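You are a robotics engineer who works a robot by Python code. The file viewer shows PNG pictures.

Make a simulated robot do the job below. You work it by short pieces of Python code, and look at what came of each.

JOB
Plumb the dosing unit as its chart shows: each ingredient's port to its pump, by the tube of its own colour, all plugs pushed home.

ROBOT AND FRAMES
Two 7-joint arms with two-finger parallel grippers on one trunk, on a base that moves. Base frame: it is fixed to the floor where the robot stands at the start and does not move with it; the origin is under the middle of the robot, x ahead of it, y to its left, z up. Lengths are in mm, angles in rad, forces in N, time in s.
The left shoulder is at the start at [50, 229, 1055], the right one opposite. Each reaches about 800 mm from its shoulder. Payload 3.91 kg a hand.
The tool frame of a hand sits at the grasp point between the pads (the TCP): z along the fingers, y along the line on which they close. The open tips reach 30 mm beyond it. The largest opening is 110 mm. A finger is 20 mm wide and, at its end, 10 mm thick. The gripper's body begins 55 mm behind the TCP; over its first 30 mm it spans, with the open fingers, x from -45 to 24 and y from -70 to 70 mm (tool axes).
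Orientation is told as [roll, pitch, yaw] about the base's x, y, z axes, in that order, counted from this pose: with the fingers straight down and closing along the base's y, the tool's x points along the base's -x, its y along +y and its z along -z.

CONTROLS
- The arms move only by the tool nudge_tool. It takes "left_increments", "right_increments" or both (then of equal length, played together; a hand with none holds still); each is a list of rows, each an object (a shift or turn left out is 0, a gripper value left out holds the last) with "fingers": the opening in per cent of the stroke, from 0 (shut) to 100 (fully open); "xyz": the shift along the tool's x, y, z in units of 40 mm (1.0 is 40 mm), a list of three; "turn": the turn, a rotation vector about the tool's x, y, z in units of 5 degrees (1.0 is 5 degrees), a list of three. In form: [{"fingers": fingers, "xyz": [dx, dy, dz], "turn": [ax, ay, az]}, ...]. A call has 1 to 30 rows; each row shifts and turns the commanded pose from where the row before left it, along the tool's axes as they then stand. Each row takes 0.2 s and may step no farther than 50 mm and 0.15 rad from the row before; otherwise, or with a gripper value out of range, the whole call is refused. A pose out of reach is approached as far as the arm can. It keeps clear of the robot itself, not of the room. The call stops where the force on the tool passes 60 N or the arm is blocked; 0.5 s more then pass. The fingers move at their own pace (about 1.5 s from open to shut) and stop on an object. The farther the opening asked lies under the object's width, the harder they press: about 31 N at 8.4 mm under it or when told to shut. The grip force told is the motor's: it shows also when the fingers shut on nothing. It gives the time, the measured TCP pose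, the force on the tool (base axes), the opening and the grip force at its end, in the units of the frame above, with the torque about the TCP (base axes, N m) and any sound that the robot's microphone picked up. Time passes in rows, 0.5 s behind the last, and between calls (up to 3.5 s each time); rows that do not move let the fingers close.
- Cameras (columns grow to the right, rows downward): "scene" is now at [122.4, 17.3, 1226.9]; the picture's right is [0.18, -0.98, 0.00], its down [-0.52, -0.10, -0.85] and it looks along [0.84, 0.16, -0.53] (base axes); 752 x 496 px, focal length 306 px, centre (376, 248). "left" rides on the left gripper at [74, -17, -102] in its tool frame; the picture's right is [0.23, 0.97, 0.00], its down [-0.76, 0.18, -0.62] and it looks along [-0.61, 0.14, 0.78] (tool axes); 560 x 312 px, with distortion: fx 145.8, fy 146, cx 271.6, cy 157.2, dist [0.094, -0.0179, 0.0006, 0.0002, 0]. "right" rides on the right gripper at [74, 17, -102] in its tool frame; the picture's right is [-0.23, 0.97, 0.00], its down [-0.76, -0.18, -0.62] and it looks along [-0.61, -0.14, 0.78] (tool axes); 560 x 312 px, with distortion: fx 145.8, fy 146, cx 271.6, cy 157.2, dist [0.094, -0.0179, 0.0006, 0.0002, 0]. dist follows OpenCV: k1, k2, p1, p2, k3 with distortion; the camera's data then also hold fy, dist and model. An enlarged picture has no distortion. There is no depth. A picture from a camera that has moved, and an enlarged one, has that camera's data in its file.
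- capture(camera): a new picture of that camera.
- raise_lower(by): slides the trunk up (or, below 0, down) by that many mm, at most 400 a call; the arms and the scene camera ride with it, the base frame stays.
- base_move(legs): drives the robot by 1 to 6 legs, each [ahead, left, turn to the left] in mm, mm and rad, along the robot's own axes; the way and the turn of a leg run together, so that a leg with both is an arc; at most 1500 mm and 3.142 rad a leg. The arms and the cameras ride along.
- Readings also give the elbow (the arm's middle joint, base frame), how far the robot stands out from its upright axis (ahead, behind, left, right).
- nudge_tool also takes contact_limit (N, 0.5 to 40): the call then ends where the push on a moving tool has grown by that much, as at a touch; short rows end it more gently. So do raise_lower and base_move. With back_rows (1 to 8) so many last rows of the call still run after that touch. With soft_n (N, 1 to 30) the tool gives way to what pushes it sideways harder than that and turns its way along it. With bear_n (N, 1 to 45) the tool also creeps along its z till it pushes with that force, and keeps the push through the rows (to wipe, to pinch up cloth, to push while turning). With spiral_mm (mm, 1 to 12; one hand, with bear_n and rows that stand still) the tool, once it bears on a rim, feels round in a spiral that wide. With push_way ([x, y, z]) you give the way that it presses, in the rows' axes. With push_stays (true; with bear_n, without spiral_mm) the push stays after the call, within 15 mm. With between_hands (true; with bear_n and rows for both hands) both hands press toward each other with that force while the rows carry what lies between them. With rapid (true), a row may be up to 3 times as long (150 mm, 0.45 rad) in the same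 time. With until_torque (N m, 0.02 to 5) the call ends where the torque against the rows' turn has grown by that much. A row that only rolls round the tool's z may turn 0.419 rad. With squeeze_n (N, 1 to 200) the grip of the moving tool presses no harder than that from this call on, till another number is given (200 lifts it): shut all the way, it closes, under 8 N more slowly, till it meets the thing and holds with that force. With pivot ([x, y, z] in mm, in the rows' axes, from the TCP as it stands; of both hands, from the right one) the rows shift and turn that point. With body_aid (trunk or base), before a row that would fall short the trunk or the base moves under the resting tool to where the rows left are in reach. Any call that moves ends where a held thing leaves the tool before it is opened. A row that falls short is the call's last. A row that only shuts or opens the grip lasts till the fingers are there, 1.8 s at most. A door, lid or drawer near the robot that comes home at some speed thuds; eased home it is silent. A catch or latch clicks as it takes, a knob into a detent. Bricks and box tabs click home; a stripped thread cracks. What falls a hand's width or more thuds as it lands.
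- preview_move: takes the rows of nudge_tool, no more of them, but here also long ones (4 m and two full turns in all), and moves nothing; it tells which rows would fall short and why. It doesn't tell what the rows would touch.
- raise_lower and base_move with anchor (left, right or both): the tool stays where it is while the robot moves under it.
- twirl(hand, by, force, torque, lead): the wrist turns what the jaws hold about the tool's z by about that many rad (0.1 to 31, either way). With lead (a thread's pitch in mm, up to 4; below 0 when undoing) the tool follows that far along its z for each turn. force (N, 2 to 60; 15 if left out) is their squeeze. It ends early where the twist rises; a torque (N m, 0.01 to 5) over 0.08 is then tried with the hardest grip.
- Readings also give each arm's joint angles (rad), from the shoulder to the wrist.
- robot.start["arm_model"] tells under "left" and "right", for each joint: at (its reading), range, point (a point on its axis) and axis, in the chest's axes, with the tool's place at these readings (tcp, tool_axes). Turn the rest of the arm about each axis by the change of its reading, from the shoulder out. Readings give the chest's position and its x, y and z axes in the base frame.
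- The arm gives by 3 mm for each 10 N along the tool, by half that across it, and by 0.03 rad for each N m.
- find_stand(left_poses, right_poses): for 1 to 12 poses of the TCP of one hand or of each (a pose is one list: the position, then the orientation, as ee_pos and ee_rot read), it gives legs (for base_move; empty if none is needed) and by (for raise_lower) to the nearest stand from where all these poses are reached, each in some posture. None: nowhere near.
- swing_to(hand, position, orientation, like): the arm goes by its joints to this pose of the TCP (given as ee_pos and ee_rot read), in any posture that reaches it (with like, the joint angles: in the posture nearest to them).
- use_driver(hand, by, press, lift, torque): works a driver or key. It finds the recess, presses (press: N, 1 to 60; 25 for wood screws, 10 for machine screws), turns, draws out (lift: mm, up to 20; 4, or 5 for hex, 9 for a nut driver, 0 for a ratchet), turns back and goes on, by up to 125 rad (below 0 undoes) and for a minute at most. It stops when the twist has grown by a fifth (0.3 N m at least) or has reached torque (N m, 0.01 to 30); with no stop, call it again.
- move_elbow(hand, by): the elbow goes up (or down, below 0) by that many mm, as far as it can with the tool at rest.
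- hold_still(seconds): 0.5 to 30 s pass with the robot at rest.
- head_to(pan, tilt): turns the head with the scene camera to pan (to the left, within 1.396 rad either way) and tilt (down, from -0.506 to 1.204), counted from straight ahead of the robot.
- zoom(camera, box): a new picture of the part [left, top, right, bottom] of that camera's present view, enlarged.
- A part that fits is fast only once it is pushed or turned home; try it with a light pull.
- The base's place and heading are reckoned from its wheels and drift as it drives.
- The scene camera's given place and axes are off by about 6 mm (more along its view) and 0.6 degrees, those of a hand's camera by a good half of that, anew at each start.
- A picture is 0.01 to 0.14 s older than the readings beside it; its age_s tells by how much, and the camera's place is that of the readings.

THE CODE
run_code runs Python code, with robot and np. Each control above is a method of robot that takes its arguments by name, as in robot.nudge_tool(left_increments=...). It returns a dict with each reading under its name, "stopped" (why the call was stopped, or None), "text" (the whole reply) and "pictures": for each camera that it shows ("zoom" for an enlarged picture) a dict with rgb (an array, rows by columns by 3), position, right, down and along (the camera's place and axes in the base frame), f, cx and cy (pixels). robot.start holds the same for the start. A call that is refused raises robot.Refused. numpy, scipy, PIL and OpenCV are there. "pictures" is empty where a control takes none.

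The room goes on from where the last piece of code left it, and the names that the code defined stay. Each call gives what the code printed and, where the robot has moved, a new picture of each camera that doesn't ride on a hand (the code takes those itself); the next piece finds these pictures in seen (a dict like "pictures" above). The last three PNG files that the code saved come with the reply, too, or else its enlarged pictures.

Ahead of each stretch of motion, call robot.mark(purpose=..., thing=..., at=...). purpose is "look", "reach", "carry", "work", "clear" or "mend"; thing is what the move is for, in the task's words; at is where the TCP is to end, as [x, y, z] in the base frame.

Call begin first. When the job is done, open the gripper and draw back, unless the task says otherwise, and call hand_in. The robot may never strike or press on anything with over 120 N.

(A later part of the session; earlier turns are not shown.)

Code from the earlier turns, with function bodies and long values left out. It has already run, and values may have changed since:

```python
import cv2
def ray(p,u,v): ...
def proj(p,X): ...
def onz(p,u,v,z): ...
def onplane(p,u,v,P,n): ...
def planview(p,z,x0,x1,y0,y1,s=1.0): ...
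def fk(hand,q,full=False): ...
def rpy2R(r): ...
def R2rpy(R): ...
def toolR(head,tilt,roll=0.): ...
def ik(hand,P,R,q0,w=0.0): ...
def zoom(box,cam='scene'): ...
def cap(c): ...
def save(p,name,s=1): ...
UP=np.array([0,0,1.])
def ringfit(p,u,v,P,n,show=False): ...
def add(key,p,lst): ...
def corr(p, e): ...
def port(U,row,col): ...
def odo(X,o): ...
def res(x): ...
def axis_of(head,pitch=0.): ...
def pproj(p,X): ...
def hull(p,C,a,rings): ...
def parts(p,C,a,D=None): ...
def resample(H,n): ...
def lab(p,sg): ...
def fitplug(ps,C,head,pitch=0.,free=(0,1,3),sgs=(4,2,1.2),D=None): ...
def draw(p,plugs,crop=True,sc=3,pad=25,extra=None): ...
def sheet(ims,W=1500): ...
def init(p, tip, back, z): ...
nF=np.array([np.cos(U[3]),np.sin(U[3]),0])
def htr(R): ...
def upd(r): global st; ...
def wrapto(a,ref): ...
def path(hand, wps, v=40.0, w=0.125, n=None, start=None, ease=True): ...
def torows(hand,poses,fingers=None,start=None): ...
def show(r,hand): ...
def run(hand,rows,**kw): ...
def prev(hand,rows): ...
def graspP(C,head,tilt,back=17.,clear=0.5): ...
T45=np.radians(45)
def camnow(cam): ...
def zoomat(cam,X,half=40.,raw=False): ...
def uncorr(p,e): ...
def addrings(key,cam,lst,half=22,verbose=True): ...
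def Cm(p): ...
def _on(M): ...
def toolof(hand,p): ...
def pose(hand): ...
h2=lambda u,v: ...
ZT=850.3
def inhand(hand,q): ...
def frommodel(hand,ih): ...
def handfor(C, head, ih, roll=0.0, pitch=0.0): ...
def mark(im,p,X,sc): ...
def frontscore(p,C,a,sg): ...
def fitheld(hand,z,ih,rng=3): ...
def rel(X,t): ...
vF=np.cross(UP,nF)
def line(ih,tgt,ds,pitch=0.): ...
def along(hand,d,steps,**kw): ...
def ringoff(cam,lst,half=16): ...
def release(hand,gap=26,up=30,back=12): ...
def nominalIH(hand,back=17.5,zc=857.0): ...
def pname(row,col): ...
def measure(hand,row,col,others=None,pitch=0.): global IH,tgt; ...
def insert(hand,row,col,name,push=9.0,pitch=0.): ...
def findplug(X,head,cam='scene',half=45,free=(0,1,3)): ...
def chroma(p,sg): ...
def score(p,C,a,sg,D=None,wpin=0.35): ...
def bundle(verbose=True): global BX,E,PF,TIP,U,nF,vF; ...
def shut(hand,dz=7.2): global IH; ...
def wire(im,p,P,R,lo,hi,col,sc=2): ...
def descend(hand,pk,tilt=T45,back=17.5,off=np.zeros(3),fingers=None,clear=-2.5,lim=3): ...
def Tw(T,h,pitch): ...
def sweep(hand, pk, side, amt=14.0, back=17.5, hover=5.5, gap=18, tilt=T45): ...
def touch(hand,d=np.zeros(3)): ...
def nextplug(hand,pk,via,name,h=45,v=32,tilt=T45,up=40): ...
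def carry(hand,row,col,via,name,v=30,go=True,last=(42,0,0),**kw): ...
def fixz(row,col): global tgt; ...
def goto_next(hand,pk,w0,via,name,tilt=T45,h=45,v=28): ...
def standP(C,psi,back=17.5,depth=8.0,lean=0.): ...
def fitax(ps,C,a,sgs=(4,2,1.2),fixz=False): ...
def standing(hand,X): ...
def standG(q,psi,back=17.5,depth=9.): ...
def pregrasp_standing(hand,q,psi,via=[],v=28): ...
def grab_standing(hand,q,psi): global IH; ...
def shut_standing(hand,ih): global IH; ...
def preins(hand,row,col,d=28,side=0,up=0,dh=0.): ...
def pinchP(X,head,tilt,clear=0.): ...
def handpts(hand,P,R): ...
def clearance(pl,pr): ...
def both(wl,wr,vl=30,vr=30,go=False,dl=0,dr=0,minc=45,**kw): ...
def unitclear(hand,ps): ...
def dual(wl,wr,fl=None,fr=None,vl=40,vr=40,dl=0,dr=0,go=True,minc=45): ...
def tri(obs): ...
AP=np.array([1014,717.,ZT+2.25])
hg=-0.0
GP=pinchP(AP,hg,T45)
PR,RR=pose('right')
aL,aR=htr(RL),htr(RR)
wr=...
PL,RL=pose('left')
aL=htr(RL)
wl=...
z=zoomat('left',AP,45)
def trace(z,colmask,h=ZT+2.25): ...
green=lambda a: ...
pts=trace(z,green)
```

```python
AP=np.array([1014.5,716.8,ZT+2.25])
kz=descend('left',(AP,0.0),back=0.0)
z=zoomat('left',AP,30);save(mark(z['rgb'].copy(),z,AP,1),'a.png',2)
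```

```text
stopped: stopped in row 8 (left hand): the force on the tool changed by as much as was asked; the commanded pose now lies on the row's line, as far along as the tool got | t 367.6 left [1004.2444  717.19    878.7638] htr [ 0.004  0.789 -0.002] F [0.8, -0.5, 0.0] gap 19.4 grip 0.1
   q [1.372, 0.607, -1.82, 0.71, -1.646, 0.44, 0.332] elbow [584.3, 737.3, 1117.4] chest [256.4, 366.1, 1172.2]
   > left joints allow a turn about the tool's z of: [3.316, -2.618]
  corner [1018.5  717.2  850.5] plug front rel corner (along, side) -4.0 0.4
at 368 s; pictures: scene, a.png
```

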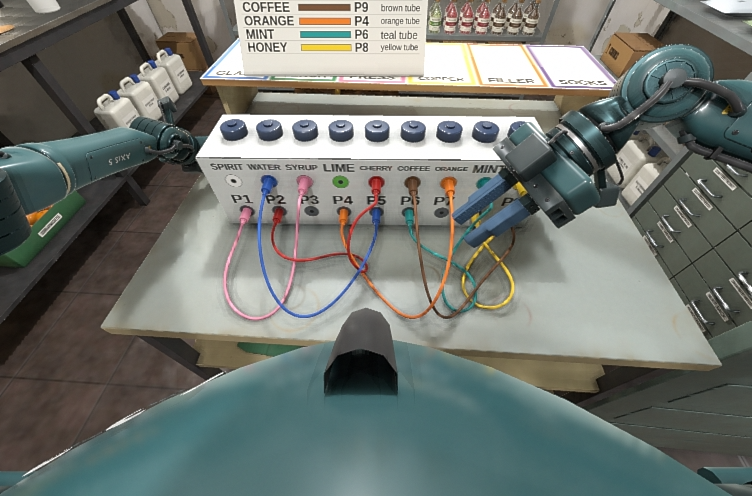

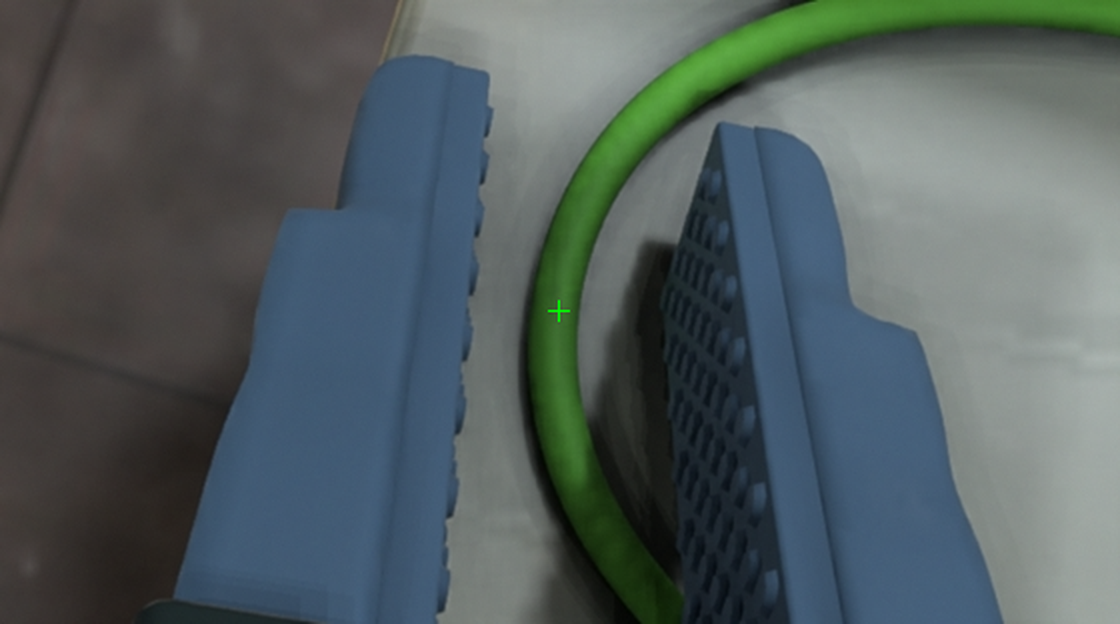

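```python
P,R=pose('left')
r=run('left',[dict(xyz=[0,0,0]),dict(xyz=[0,0,0]),dict(fingers=0)],bear_n=2,push_way=[float(t) for t in R.T@[0,0,-1.]],squeeze_n=15)
P,R=pose('left');print('corner',P+R@[-10,0,30])
z=zoomat('left',AP,30);save(mark(z['rgb'].copy(),z,AP,1),'a.png',2)
```

```text
stopped: None | t 368.9 left [1003.091   715.5156  878.4537] htr [-0.002  0.79  -0.   ] F [-0.3, -1.6, 4.0] gap 3.4 grip 20.2
   q [1.37, 0.607, -1.817, 0.709, -1.641, 0.438, 0.319] elbow [584.3, 737.3, 1117.4] chest [256.1, 365.8, 1172.3]
   > left joints allow a turn about the tool's z of: [3.316, -2.618]
corner [1017.3546  715.4797  850.2305]
at 369 s; pictures: scene, a.png
```

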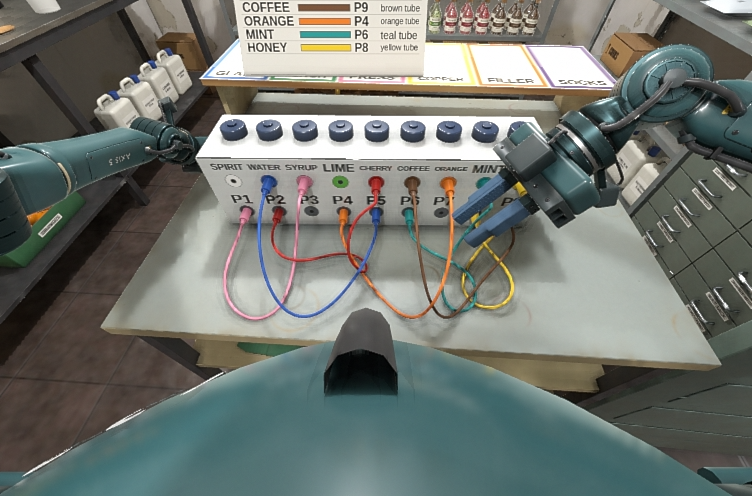

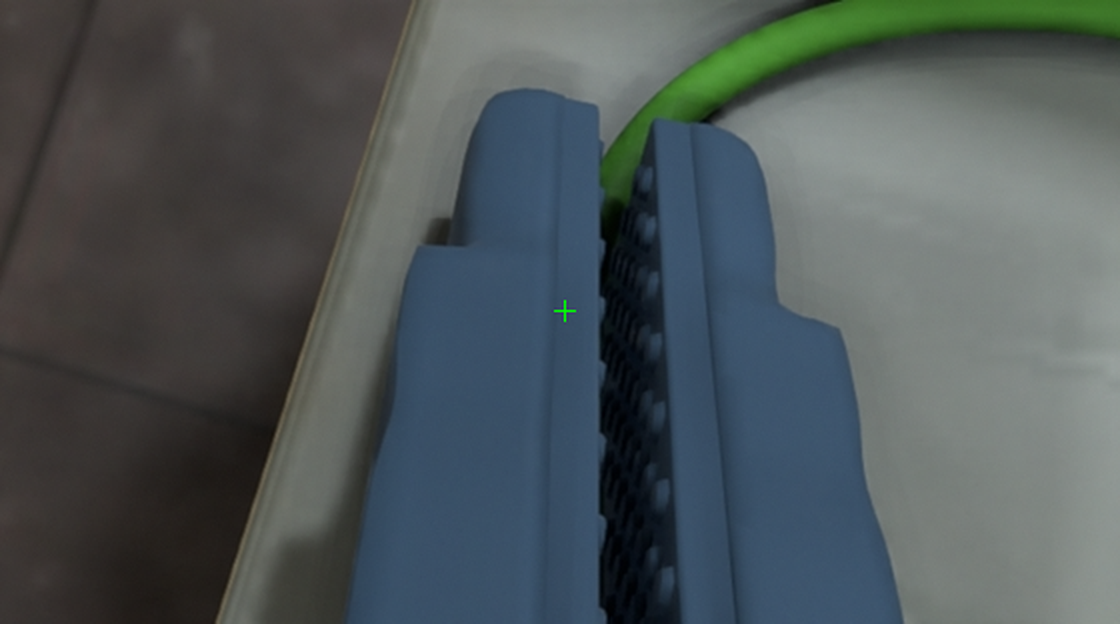

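```python
KO=np.array([-10,0,29.])
def atK(K,head,tilt=T45): return np.array(K,float)-toolR(head,tilt)@KO,(head,tilt)
w=[atK((1012,712,890),0),atK((1000,700,990),-0.03),atK((985,690,1080),-0.1),atK((965,695,1125),-0.2),atK((880,705,1140),-0.4)]
ps=path('left',w,v=20);print(len(ps),unitclear('left',ps));rows=torows('left',ps);prev('left',rows)
robot.mark(purpose='carry',thing='green tube to the front of the unit',at=[float(t) for t in atK((600,440,1100),-1.3)[0]])
r=run('left',rows)
s=camnow('scene');save(zoom([60,40,360,300]),'s.png');save(cap('left'),'l.png',2)
```

```text
21 [23, 21, 19, 17, 15, 15, 21, 32, 39, 48, 61, 75, 91, 108, 121, 123, 124, 125, 127, 127, 127]
21 rows: every row is in reach
stopped: None | t 373.5 left [ 868.1071  711.0473 1166.266 ] htr [-0.401  0.785  0.005] F [0.5, -0.1, -0.5] gap 3.4 grip 16.4
   q [1.932, 1.145, -1.653, 1.482, -1.447, 1.047, 0.0] elbow [466.1, 860.2, 1218.6] chest [256.9, 365.4, 1171.2]
   > left joints allow a turn about the tool's z of: [2.967, -2.967]
at 374 s; pictures: scene, s.png, l.png
```

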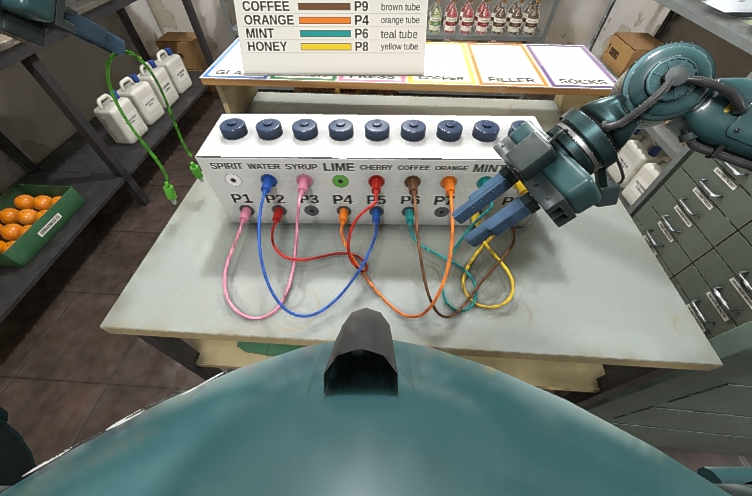

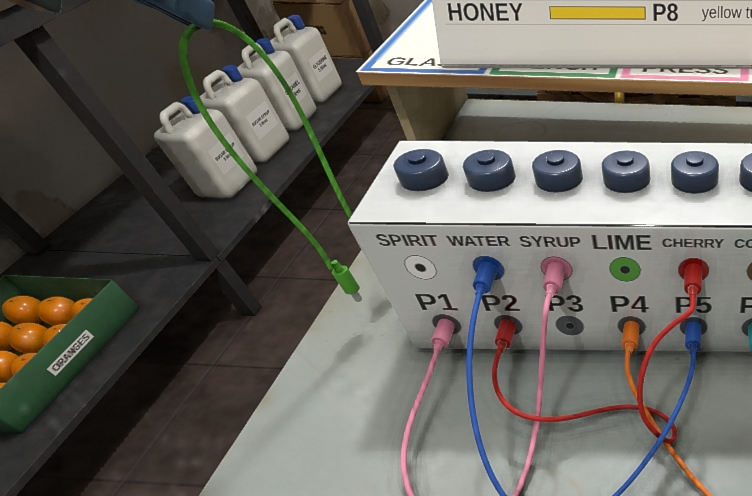

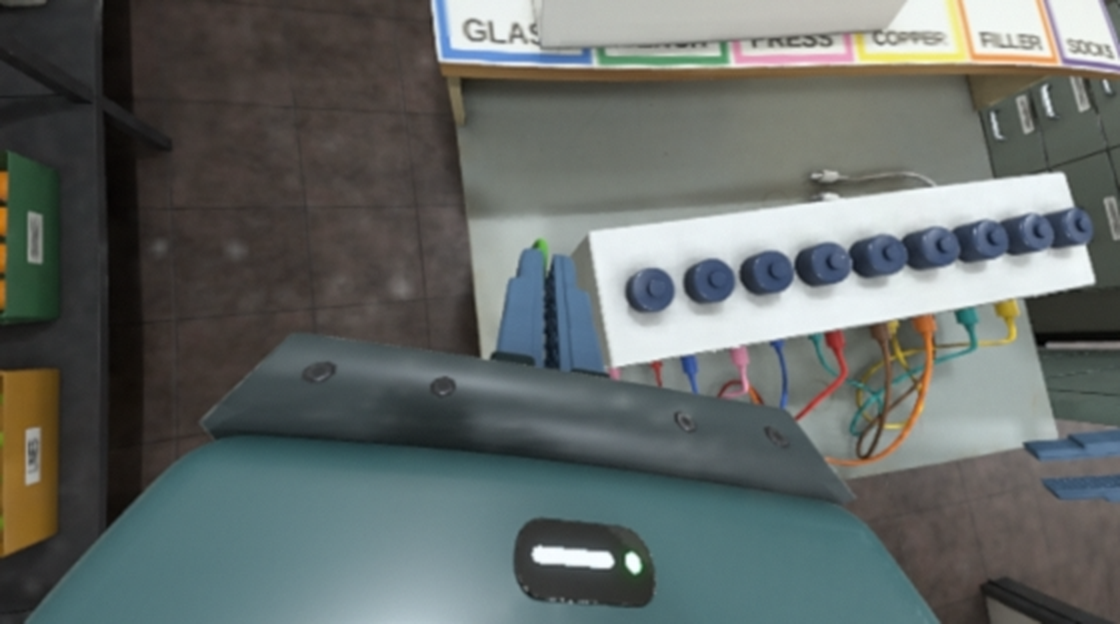

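```python
P,R=pose('left');K=P+R@KO;h=htr(R)[0];print(K)
zs=zoomat('scene',K-UP*130,170);save(zs,'s.png',1.5)
rc=camnow('right');save(rc,'r.png',2)
```

```text
[ 880.6749  706.0155 1138.7979]
at 379 s; pictures: s.png, r.png
```

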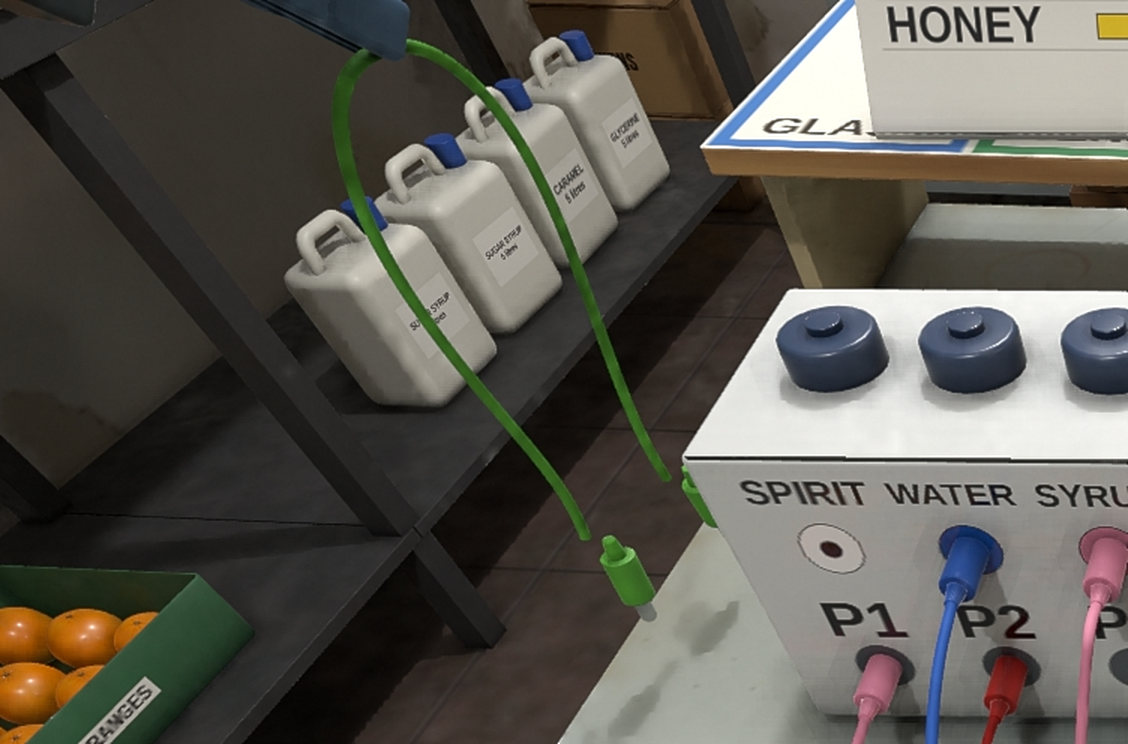

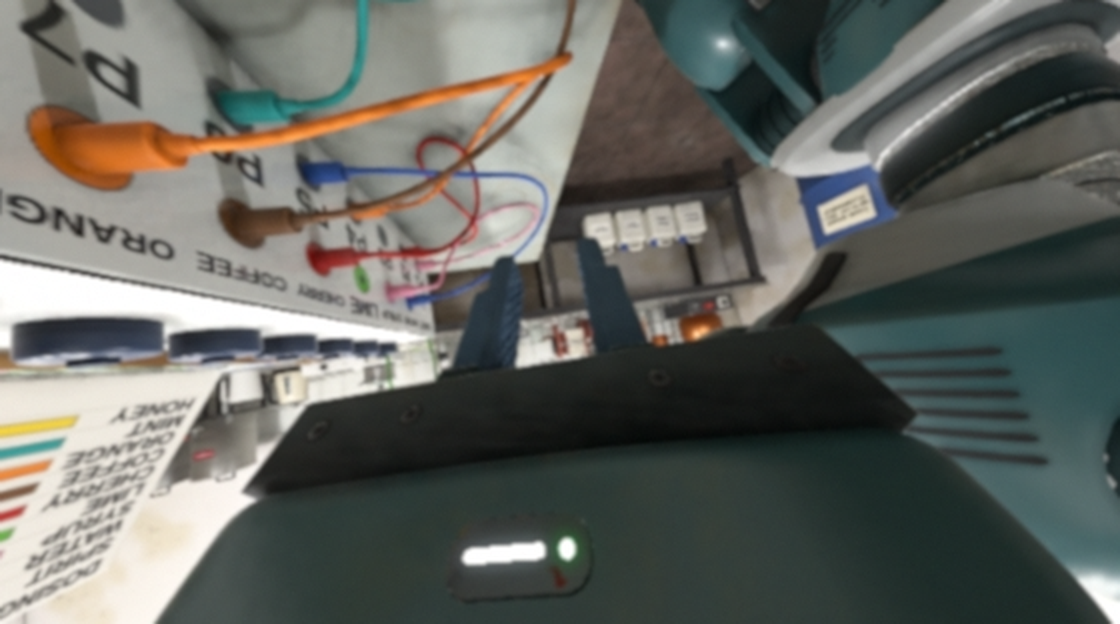

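```python
nrm=np.array([-np.sin(h),np.cos(h),0]);ax=axis_of(h)
for nm,uv in dict(neartip=(651/1.5,618/1.5),nearrel=(608/1.5,538/1.5),farrel=(683/1.5,466/1.5),nearwide=(343/1.5,120/1.5),farwide=(530/1.5,150/1.5)).items():
    X=onplane(zs,*uv,K,nrm);print(nm,((X-K)@ax).round(0),(X-K)[2].round(0))
s=camnow('scene')
for nm,uv in dict(blue1=(330,305),blue2=(350,285),blue3=(303,316),or1=(375,290),or2=(395,308),edge=(330,343),pk=(252,319)).items(): print(nm,onz(s,*uv,853).round(0))
save(zoom([200,200,540,380]),'s.png',1.5)
for hd in (-1.2,-1.4,-1.57):
    print(hd,robot.preview_move(left_increments=torows('left',[(lambda w:(w[0],toolR(*w[1])))(atK(k,hh)) for k,hh in [((740,690,1170),-0.8),((640,580,1180),(hd-0.8)/2-0.1),((595,430,1150),hd),((595,420,1100),hd)]]))['text'])
```

```text
neartip -30.0 -255.0
nearrel -26.0 -205.0
farrel 31.0 -201.0
nearwide -25.0 -13.0
farwide 39.0 -49.0
blue1 [608. 420. 853.]
blue2 [645. 386. 853.]
blue3 [590. 463. 853.]
or1 [632. 343. 853.]
or2 [596. 312. 853.]
edge [542. 418. 853.]
pk [589. 545. 853.]
-1.2 every row is in reach
-1.4 every row is in reach
-1.57 every row is in reach
at 384 s; pictures: scene, s.png
```

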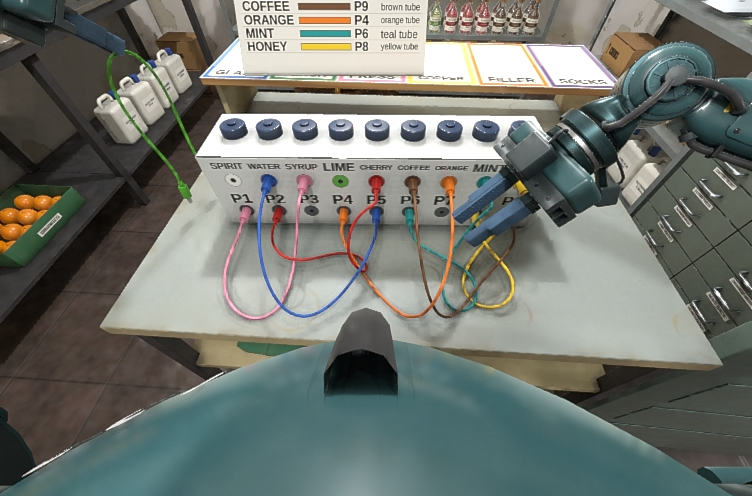

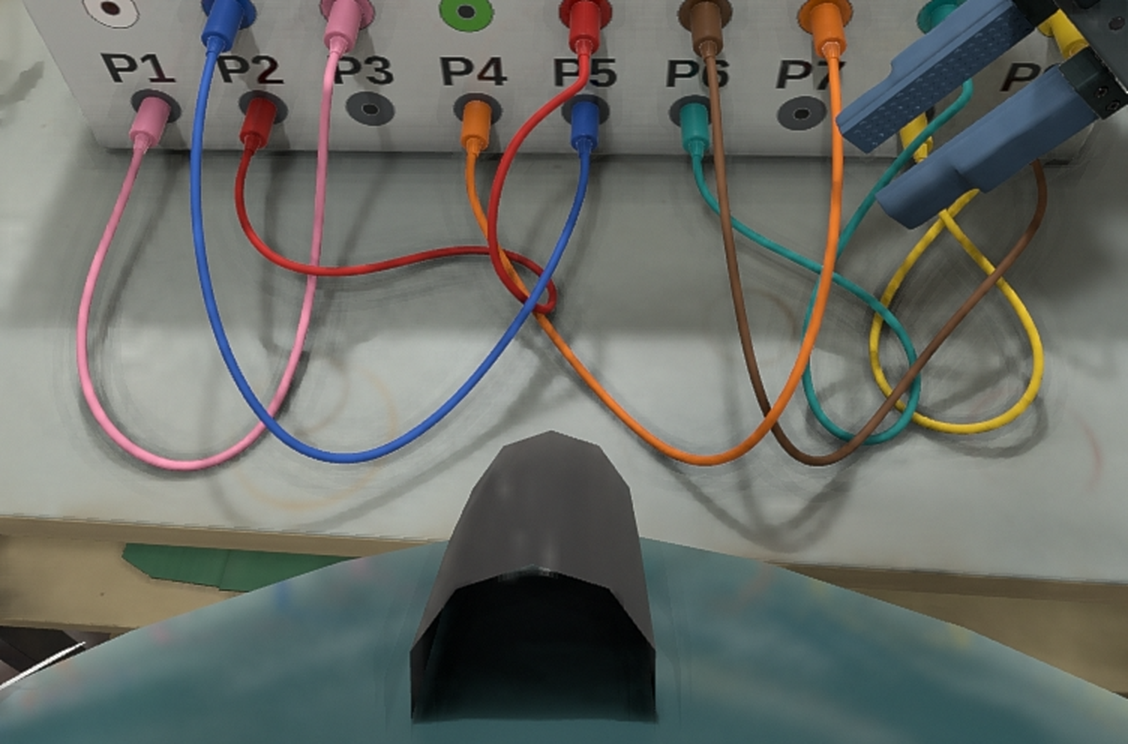

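```python
w=[atK((785,700,1170),-0.6),atK((685,640,1203),-0.9),atK((643,520,1203),-1.15),atK((640,449,1175),-1.2),atK((640,447,1120),-1.2)]
ps=path('left',w,v=22);print(len(ps),clearance(ps,[pose('right')]*len(ps)));rows=torows('left',ps);p=prev('left',rows)
robot.mark(purpose='carry',thing='green tube to the front of the unit',at=[float(t) for t in ps[-1][0]])
if 'every row' in p['text']: r=run('left',rows)
X=np.array([640,447,885.])
zs=zoomat('scene',X,80);zr=zoomat('right',X,80)
save(sheet([zs['rgb'],zr['rgb']]),'a.png')
```

```text
24 [479, 477, 476, 476, 476, 474, 464, 453, 441, 426, 409, 391, 372, 353, 334, 315, 296, 275, 253, 233, 219, 208, 201, 198]
24 rows: every row is in reach
stopped: None | t 392.6 left [ 636.251   459.5173 1148.1831] htr [-1.196  0.784 -0.008] F [0.0, 0.0, -0.2] gap 3.4 grip 15.8
   q [1.974, 1.138, -1.59, 2.281, -1.227, 0.934, 0.03] elbow [466.3, 855.8, 1228.1] chest [256.4, 366.3, 1174.7]
   > left joints allow a turn about the tool's z of: [2.967, -3.316]
at 393 s; pictures: scene, a.png
```

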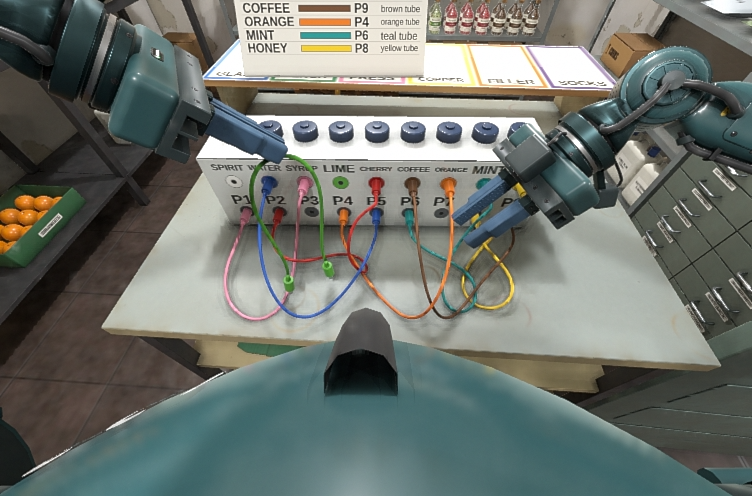

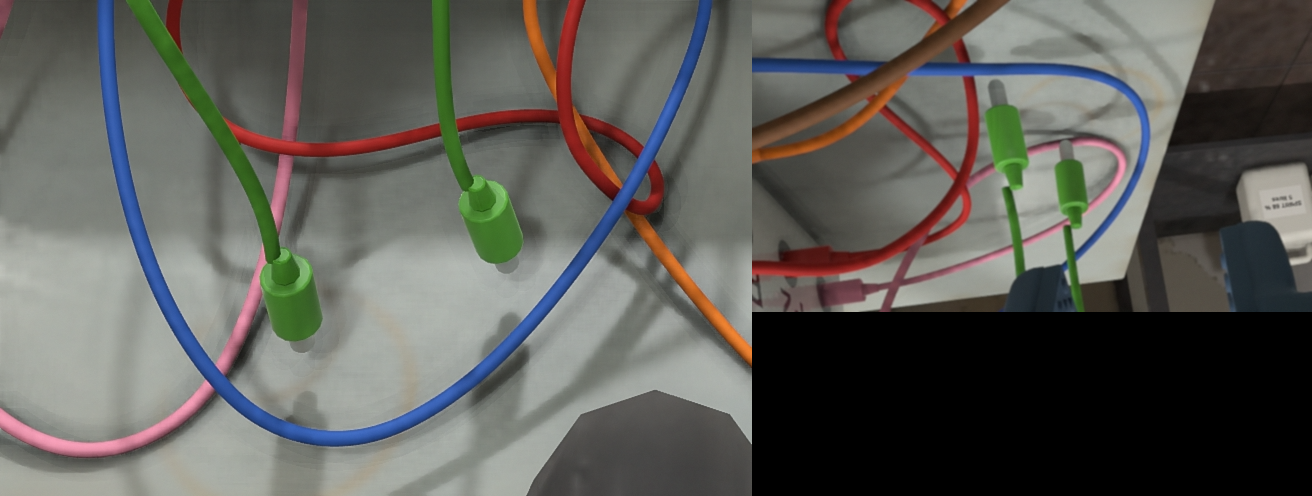

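```python
tA=tri([(zs,508,270),(zr,243,82)]);tB=tri([(zs,302,349),(zr,313,142)]);print(tA,tB)
dz=float(np.clip(tA[2]-ZT+2.5,10,22));print(dz)
P,R=pose('left')
r=run('left',torows('left',path('left',[(P-UP*dz,htr(R))],v=6)))
zs=zoomat('scene',X,80);zr=zoomat('right',X,80)
save(sheet([zs['rgb'],zr['rgb']]),'a.png')
```

```text
[645.3794 408.1245 866.5483] [619.2019 473.8783 866.1465]
18.74829720844366
stopped: None | t 398.6 left [ 636.3128  457.9384 1131.7341] htr [-1.198  0.787 -0.008] F [-0.1, -0.1, -0.5] gap 3.4 grip 16.1
   q [1.937, 1.147, -1.613, 2.302, -1.278, 0.901, 0.035] elbow [470.5, 858.1, 1223.1] chest [256.4, 366.4, 1174.7]
   > left joints allow a turn about the tool's z of: [2.967, -2.967]
at 399 s; pictures: scene, a.png
```

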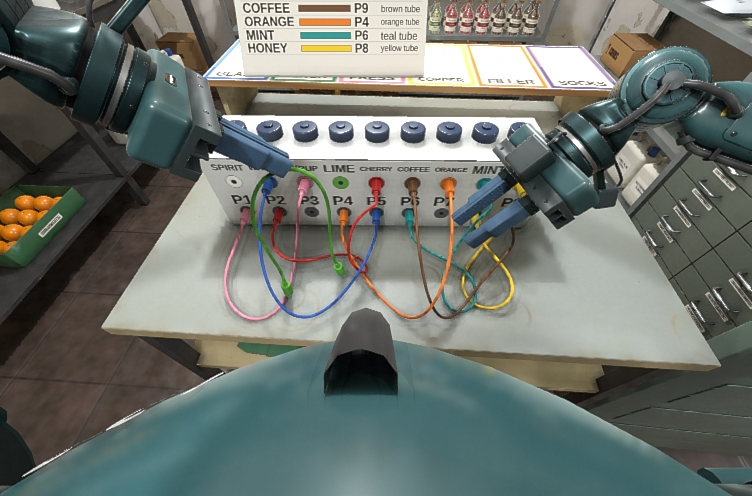

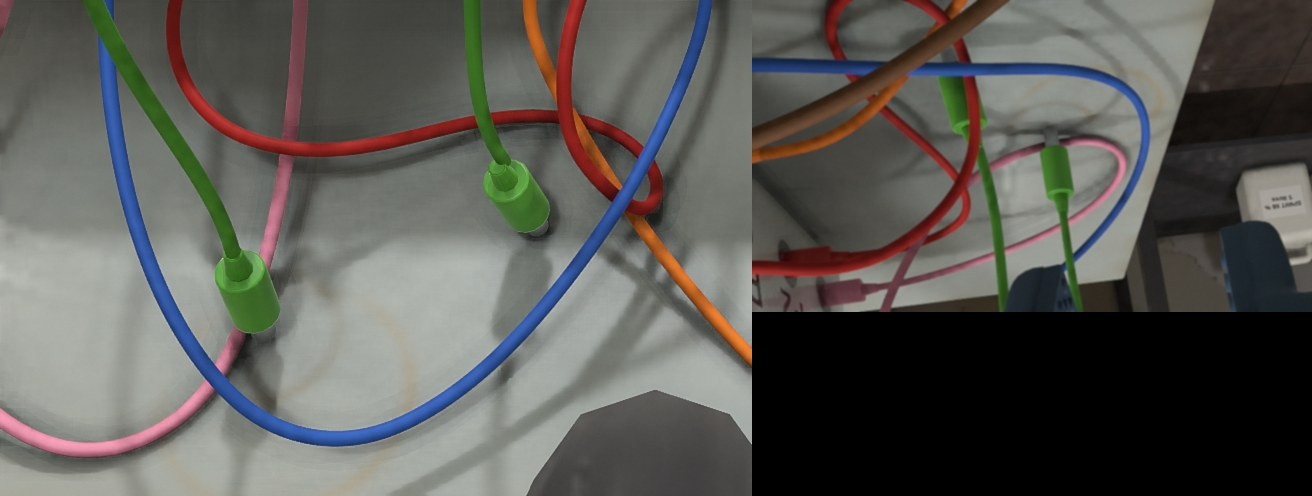

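```python
X0=onz(zs,537,232,ZT+1)+UP*14;print(X0)
zs=zoomat('scene',X0+UP*10,45);zr=zoomat('right',X0+UP*10,45)
qv=fitax([zs],X0,[0.05,-0.15,-1.],sgs=(4,2.5,1.3));print(qv,axis_of(qv[1],qv[2]))
save(sheet([draw(zs,[qv],crop=False,sc=1),draw(zr,[qv],crop=False,sc=1),zoomat('left',X0,60)['rgb']]),'a.png')
# voxel carving of the red and blue tubes near the plug from the scene and right views
S=zoomat('scene',X0+[0,-20,30],110);Rr=zoomat('right',X0+[0,-20,30],110)
def masks(z):
    a=z['rgb'].astype(int)
    return dict(red=(a[...,0]>a[...,1]*2.2+15)&(a[...,0]>a[...,2]*2.2+15)&(a[...,1]<a[...,2]+18),blue=(a[...,2]>a[...,0]*1.9+10)&(a[...,2]>a[...,1]*1.35+5))
def projN(p,X):
    d=X-p['position'];w=d@p['along'];return np.stack([p['cx']+p['f']*(d@p['right'])/w,p['cy']+p['f']*(d@p['down'])/w],1)
g=np.stack(np.meshgrid(np.arange(590,740,2.),np.arange(320,450,2.),np.arange(852,970,2.),indexing='ij'),-1).reshape(-1,3)
mS,mR=masks(S),masks(Rr);vox={}
for c in ('red','blue'):
    ok=np.ones(len(g),bool)
    for z_,m in ((S,mS[c]),(Rr,mR[c])):
        uv=np.round(projN(z_,g)).astype(int);H,W=m.shape;ins=(uv[:,0]>=0)&(uv[:,0]<W)&(uv[:,1]>=0)&(uv[:,1]<H)
        ok&=ins;ok[ins]&=m[uv[ins,1],uv[ins,0]]
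    vox[c]=g[ok]
im=np.full((600,1300,3),255,np.uint8)
for c,col in (('red',(220,0,0)),('blue',(0,0,220))):
    for p_ in vox[c]:
        cv2.circle(im,(int((450-p_[1])*4),int((740-p_[0])*4)),2,col,-1);cv2.circle(im,(650+int((450-p_[1])*4),int((980-p_[2])*4)),2,col,-1)
cv2.circle(im,(int((450-X0[1])*4),int((740-X0[0])*4)),32,(0,160,0),2);cv2.circle(im,(650+int((450-X0[1])*4),int((980-X0[2]-13)*4)),32,(0,160,0),2)
save(im,'b.png')
for x in range(600,730,10):
    m=vox['blue'][abs(vox['blue'][:,0]-x)<2]
    if len(m): print('blue',m.mean(0).round(0))
```

```text
[665.4024 398.7745 865.3   ]
(array([664.3796, 400.2752, 867.7797]), np.float64(-0.7929536115693353), np.float64(-1.370745209687521)) [ 0.1395 -0.1416 -0.9801]
blue [600. 408. 887.]
blue [610. 399. 886.]
blue [620. 395. 876.]
blue [630. 386. 880.]
blue [640. 377. 884.]
blue [650. 370. 886.]
blue [660. 363. 889.]
blue [670. 358. 892.]
blue [690. 349. 893.]
blue [700. 345. 893.]
blue [710. 342. 893.]
blue [720. 339. 892.]
at 404 s; pictures: a.png, b.png
```

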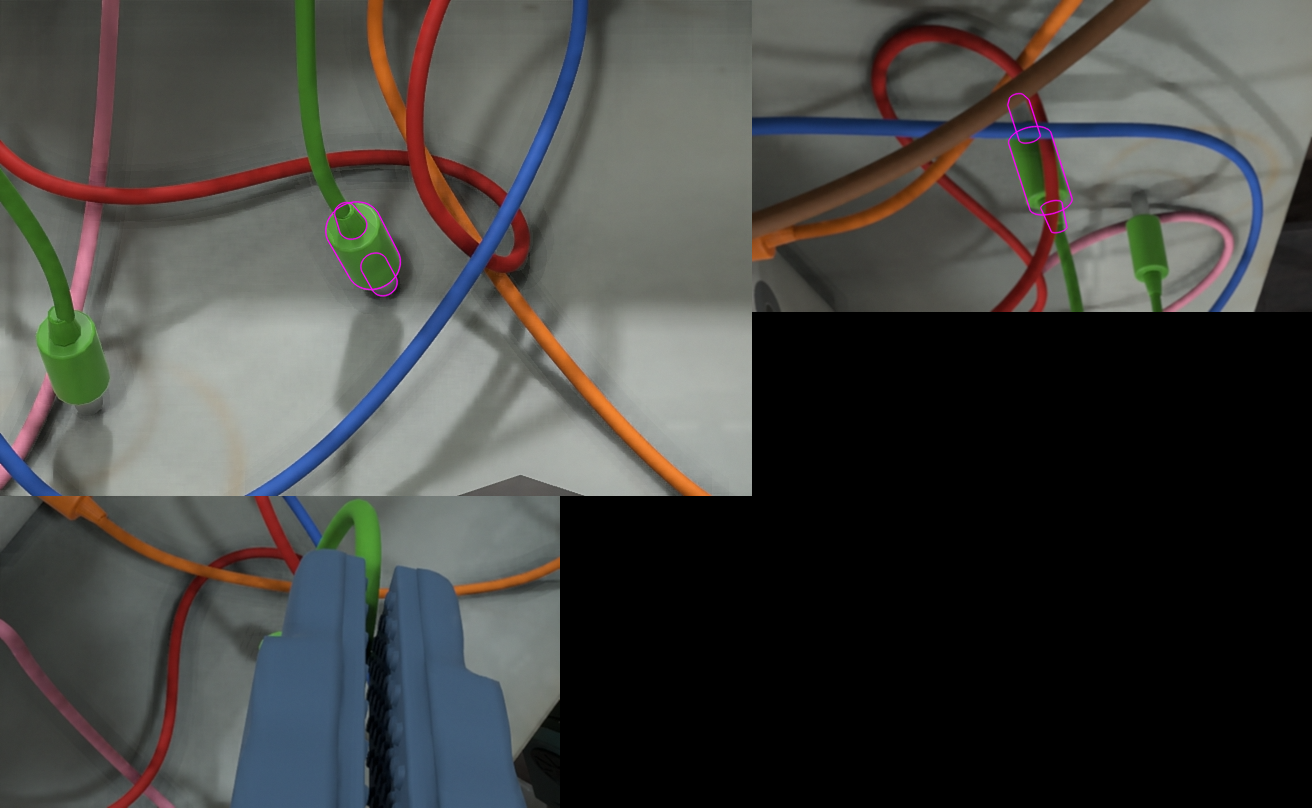

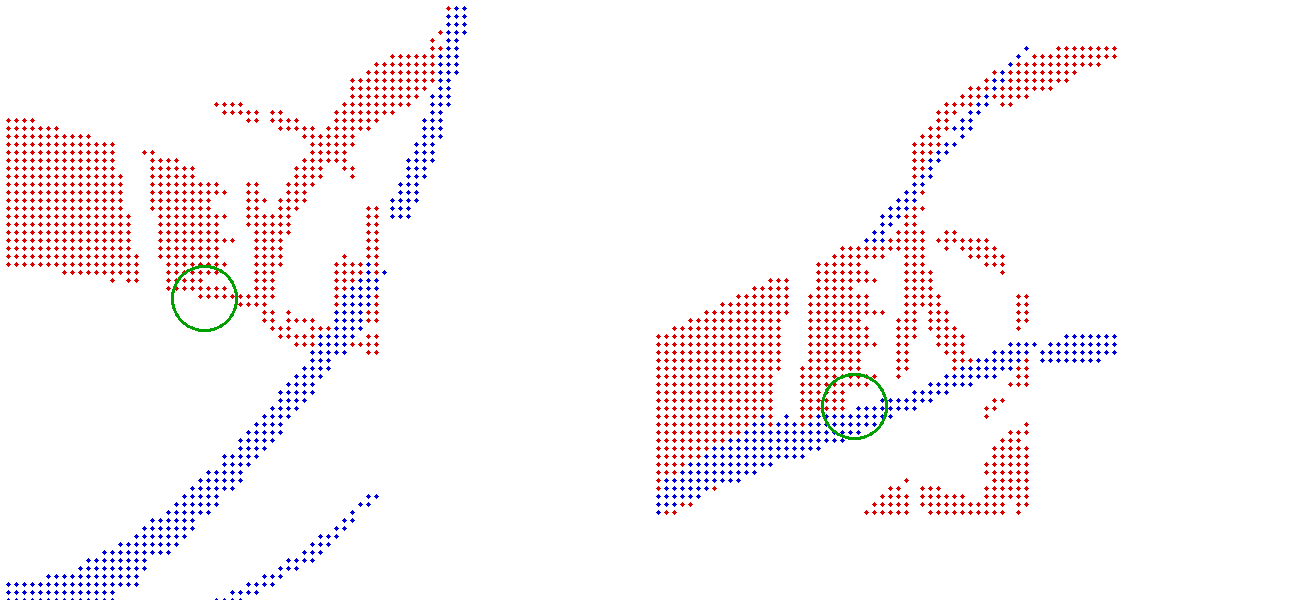

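```python
P,R=pose('left');K=P+R@KO;print(K,htr(R))
K1=np.array([629,468,K[2]])
w=[atK(K+[-1,2,7],-1.22),atK((K+K1)/2+UP*9,-1.35),atK(K1+UP*7,-1.5),atK(K1+UP*0,-1.5)]
ps=path('left',w,v=4,w=0.03);print(len(ps))
robot.mark(purpose='carry',thing='green plug to a spot with room for the fingers',at=[float(t) for t in ps[-1][0]])
r=run('left',torows('left',ps))
X=np.array([630,450,885.])
zs=zoomat('scene',X,80);zr=zoomat('right',X,80)
save(sheet([zs['rgb'],zr['rgb']]),'a.png')
```

```text
[ 640.9204  445.2946 1104.3779] [-1.1981  0.7868 -0.0083]
15
stopped: None | t 407.3 left [ 627.4069  481.1359 1131.396 ] htr [-1.495  0.791  0.004] F [-0.2, -0.9, -0.1] gap 3.4 grip 16.1
   q [1.859, 1.203, -1.559, 2.203, -0.974, 1.018, -0.494] elbow [459.3, 867.0, 1209.9] chest [256.8, 365.5, 1174.3]
   > left joints allow a turn about the tool's z of: [2.618, -3.84]
at 408 s; pictures: scene, a.png
```

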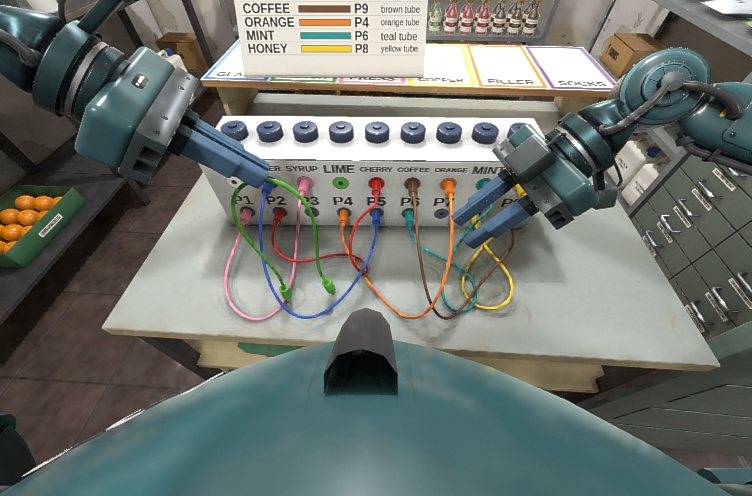

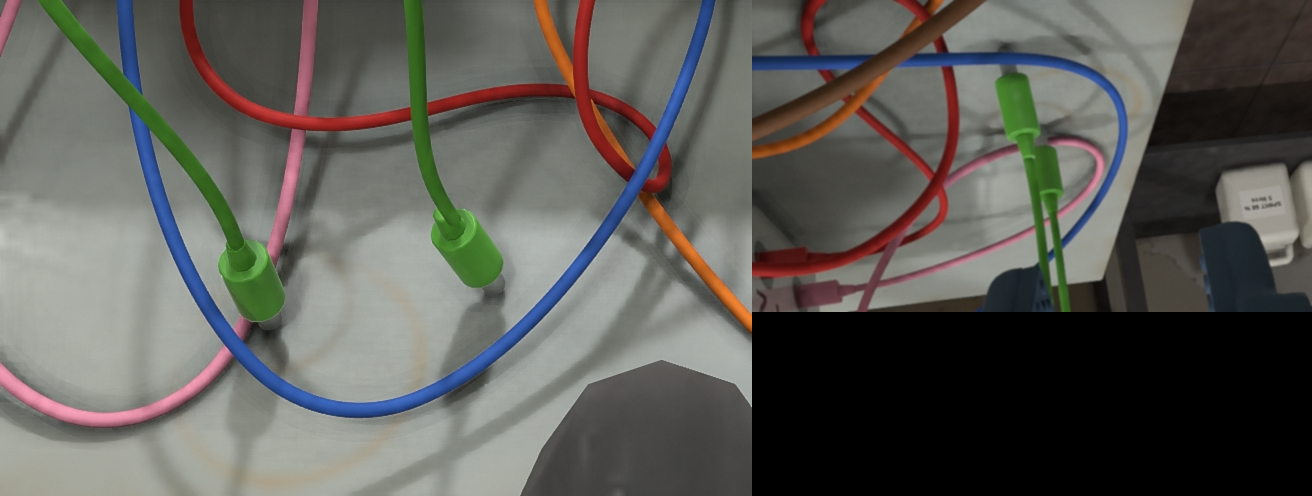

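```python
X0=onz(zs,495,289,ZT+1)+[0,4,14];print(X0)
zs=zoomat('scene',X0+UP*10,40);zr=zoomat('right',X0+UP*10,36)
qv=fitax([zs,zr],X0,[0.05,-0.25,-1.],sgs=(4,2.5,1.3));print(qv,axis_of(qv[1],qv[2]))
save(sheet([draw(zs,[qv],crop=False,sc=1),draw(zr,[qv],crop=False,sc=1)]),'a.png')
def boxdist(P,R,pts,gap=29):
    L=(pts-P)@R
    def bd(lo,hi): return np.linalg.norm(np.maximum(0,np.maximum(np.array(lo)-L,L-np.array(hi))),axis=1).min().round(0)
    return dict(fA=bd([-10,gap/2,-55],[10,gap/2+12,30]),fB=bd([-10,-gap/2-12,-55],[10,-gap/2,30]),between=bd([-10,-gap/2,-55],[10,gap/2,30]),body=bd([-45,-60,-130],[24,60,-55]))
RED=np.array([[652,372,893],[656,379,903],[663,384,915],[678,383,935],[695,374,950],[712,358,962],[730,342,967]],float)
BLU=np.array([[580,455,874],[590,425,876],[605,404,878],[620,392,880],[640,377,884],[660,363,889],[690,349,893]],float)
def dens(a): return np.concatenate([np.linspace(p,q,8) for p,q in zip(a,a[1:])])
for psi in (70,80,90,100):
    G,an=standG(qv,np.radians(psi));print(psi,G.round(0),np.round(an,2),'red',boxdist(G,toolR(*an),dens(RED)),'blue',boxdist(G,toolR(*an),dens(BLU)),'cam z',(G+toolR(*an)@[74,17,-102]).round(0))
    print(robot.preview_move(right_increments=torows('right',[(G,toolR(*an))]))['text'][:200])
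```

```text
[632.5404 419.6246 865.3   ]
(array([632.3981, 417.9819, 865.8548]), np.float64(-1.2415752984693176), np.float64(-1.3959589260022158)) [ 0.0562 -0.1646 -0.9848]
70 [627. 404. 900.] [-1.92 -0.65  0.  ] red {'fA': np.float64(50.0), 'fB': np.float64(9.0), 'between': np.float64(21.0), 'body': np.float64(18.0)} blue {'fA': np.float64(6.0), 'fB': np.float64(15.0), 'between': np.float64(10.0), 'body': np.float64(45.0)} cam z [570. 297. 936.]
every row is in reach
80 [630. 404. 900.] [-1.75 -0.63  0.  ] red {'fA': np.float64(44.0), 'fB': np.float64(5.0), 'between': np.float64(16.0), 'body': np.float64(9.0)} blue {'fA': np.float64(4.0), 'fB': np.float64(19.0), 'between': np.float64(10.0), 'body': np.float64(39.0)} cam z [592. 289. 939.]
every row is in reach
90 [632. 404. 900.] [-1.57 -0.62  0.  ] red {'fA': np.float64(39.0), 'fB': np.float64(2.0), 'between': np.float64(12.0), 'body': np.float64(0.0)} blue {'fA': np.float64(3.0), 'fB': np.float64(22.0), 'between': np.float64(9.0), 'body': np.float64(38.0)} cam z [615. 285. 940.]
every row is in reach
100 [635. 405. 900.] [-1.4  -0.61  0.  ] red {'fA': np.float64(33.0), 'fB': np.float64(1.0), 'between': np.float64(9.0), 'body': np.float64(0.0)} blue {'fA': np.float64(1.0), 'fB': np.float64(26.0), 'between': np.float64(9.0), 'body': np.float64(40.0)} cam z [639. 284. 941.]
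every row is in reach
at 408 s; pictures: scene, a.png
```

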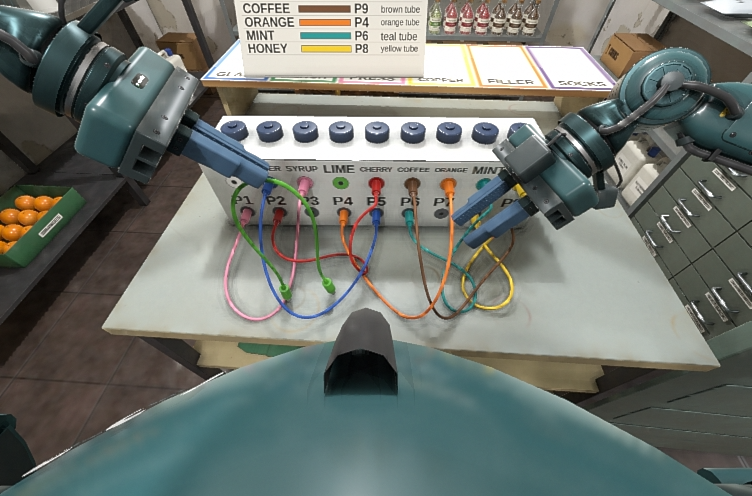

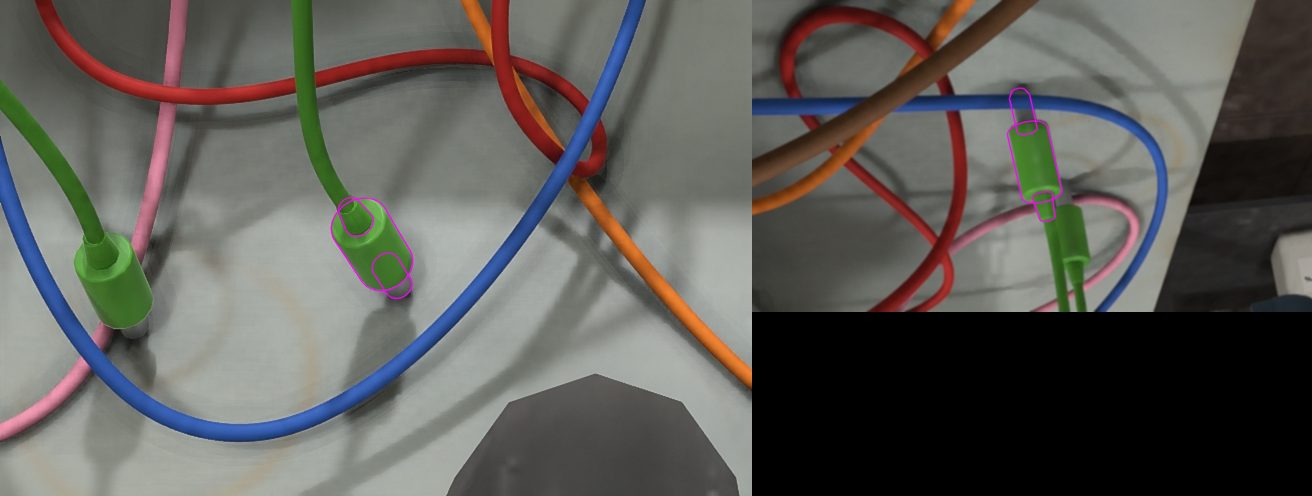

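```python
PS=np.radians(83)
r=pregrasp_standing('right',qv,PS)
zs=zoomat('scene',qv[0]+UP*10,40);zr=zoomat('right',qv[0]+UP*10,36)
qv=fitax([zs,zr],qv[0],axis_of(qv[1],qv[2]),sgs=(4,2.5,1.3));print(qv,axis_of(qv[1],qv[2]))
save(sheet([draw(zs,[qv],crop=False,sc=1),draw(zr,[qv],crop=False,sc=1)]),'a.png')
```

```text
10 rows: every row is in reach
stopped: None | t 410.5 right [626.22   377.8068 936.4617] htr [-1.692 -0.63   0.004] F [-0.1, 0.7, 0.4] gap 29.2 grip 0.1
   q [0.974, 0.503, -1.196, 2.032, -1.939, 1.215, 3.002] elbow [523.1, -8.6, 1018.0] chest [256.7, 365.2, 1171.7]
   > right joints allow a turn about the tool's z of: [0.524, -6.109]
(array([631.2239, 417.4922, 866.3388]), np.float64(-1.2761553397243284), np.float64(-1.4044343603596134)) [ 0.0481 -0.1585 -0.9862]
at 411 s; pictures: scene, a.png
```

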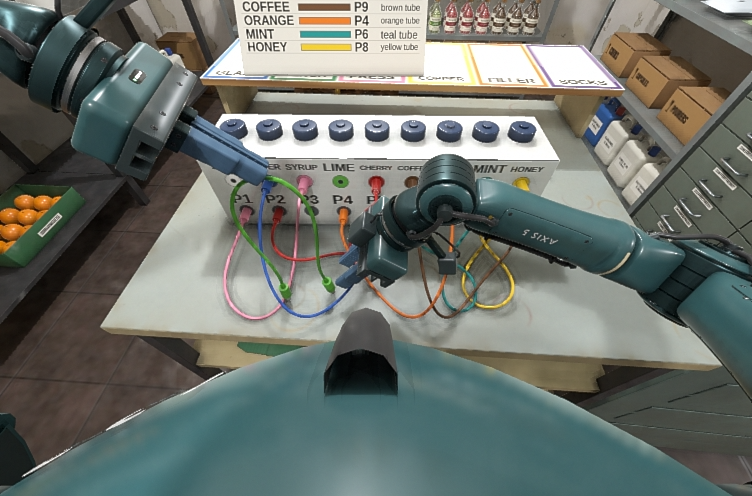

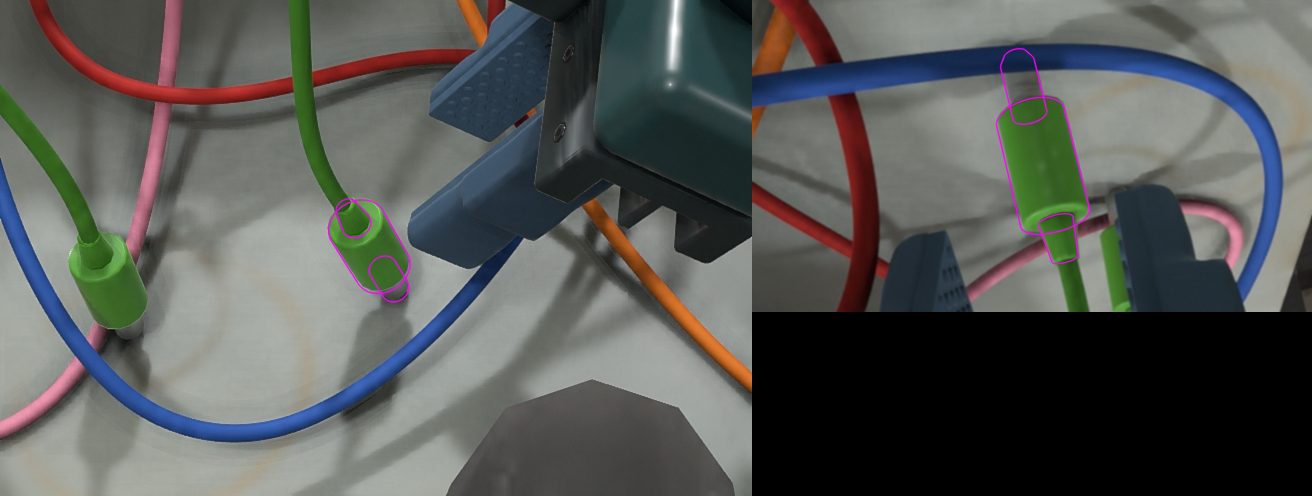

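```python
ih=grab_standing('right',qv,PS)
```

```text
stopped: None | t 412.8 right [630.7934 403.5466 899.4525] htr [-1.691 -0.629 -0.005] F [-0.4, -0.4, 0.3] gap 29.2 grip 0.0
   q [0.923, 0.419, -1.25, 1.936, -2.019, 1.164, 2.988] elbow [524.7, 14.5, 1000.8] chest [256.7, 365.2, 1171.7]
   > right joints allow a turn about the tool's z of: [0.524, -6.283]
  before shutting (array([ 8.6768, -1.2586, 38.2232]), array([ 0.6959, -0.076 ,  0.7141])) along,depth 19.0 7.4
at 413 s; pictures: scene, b.png
```

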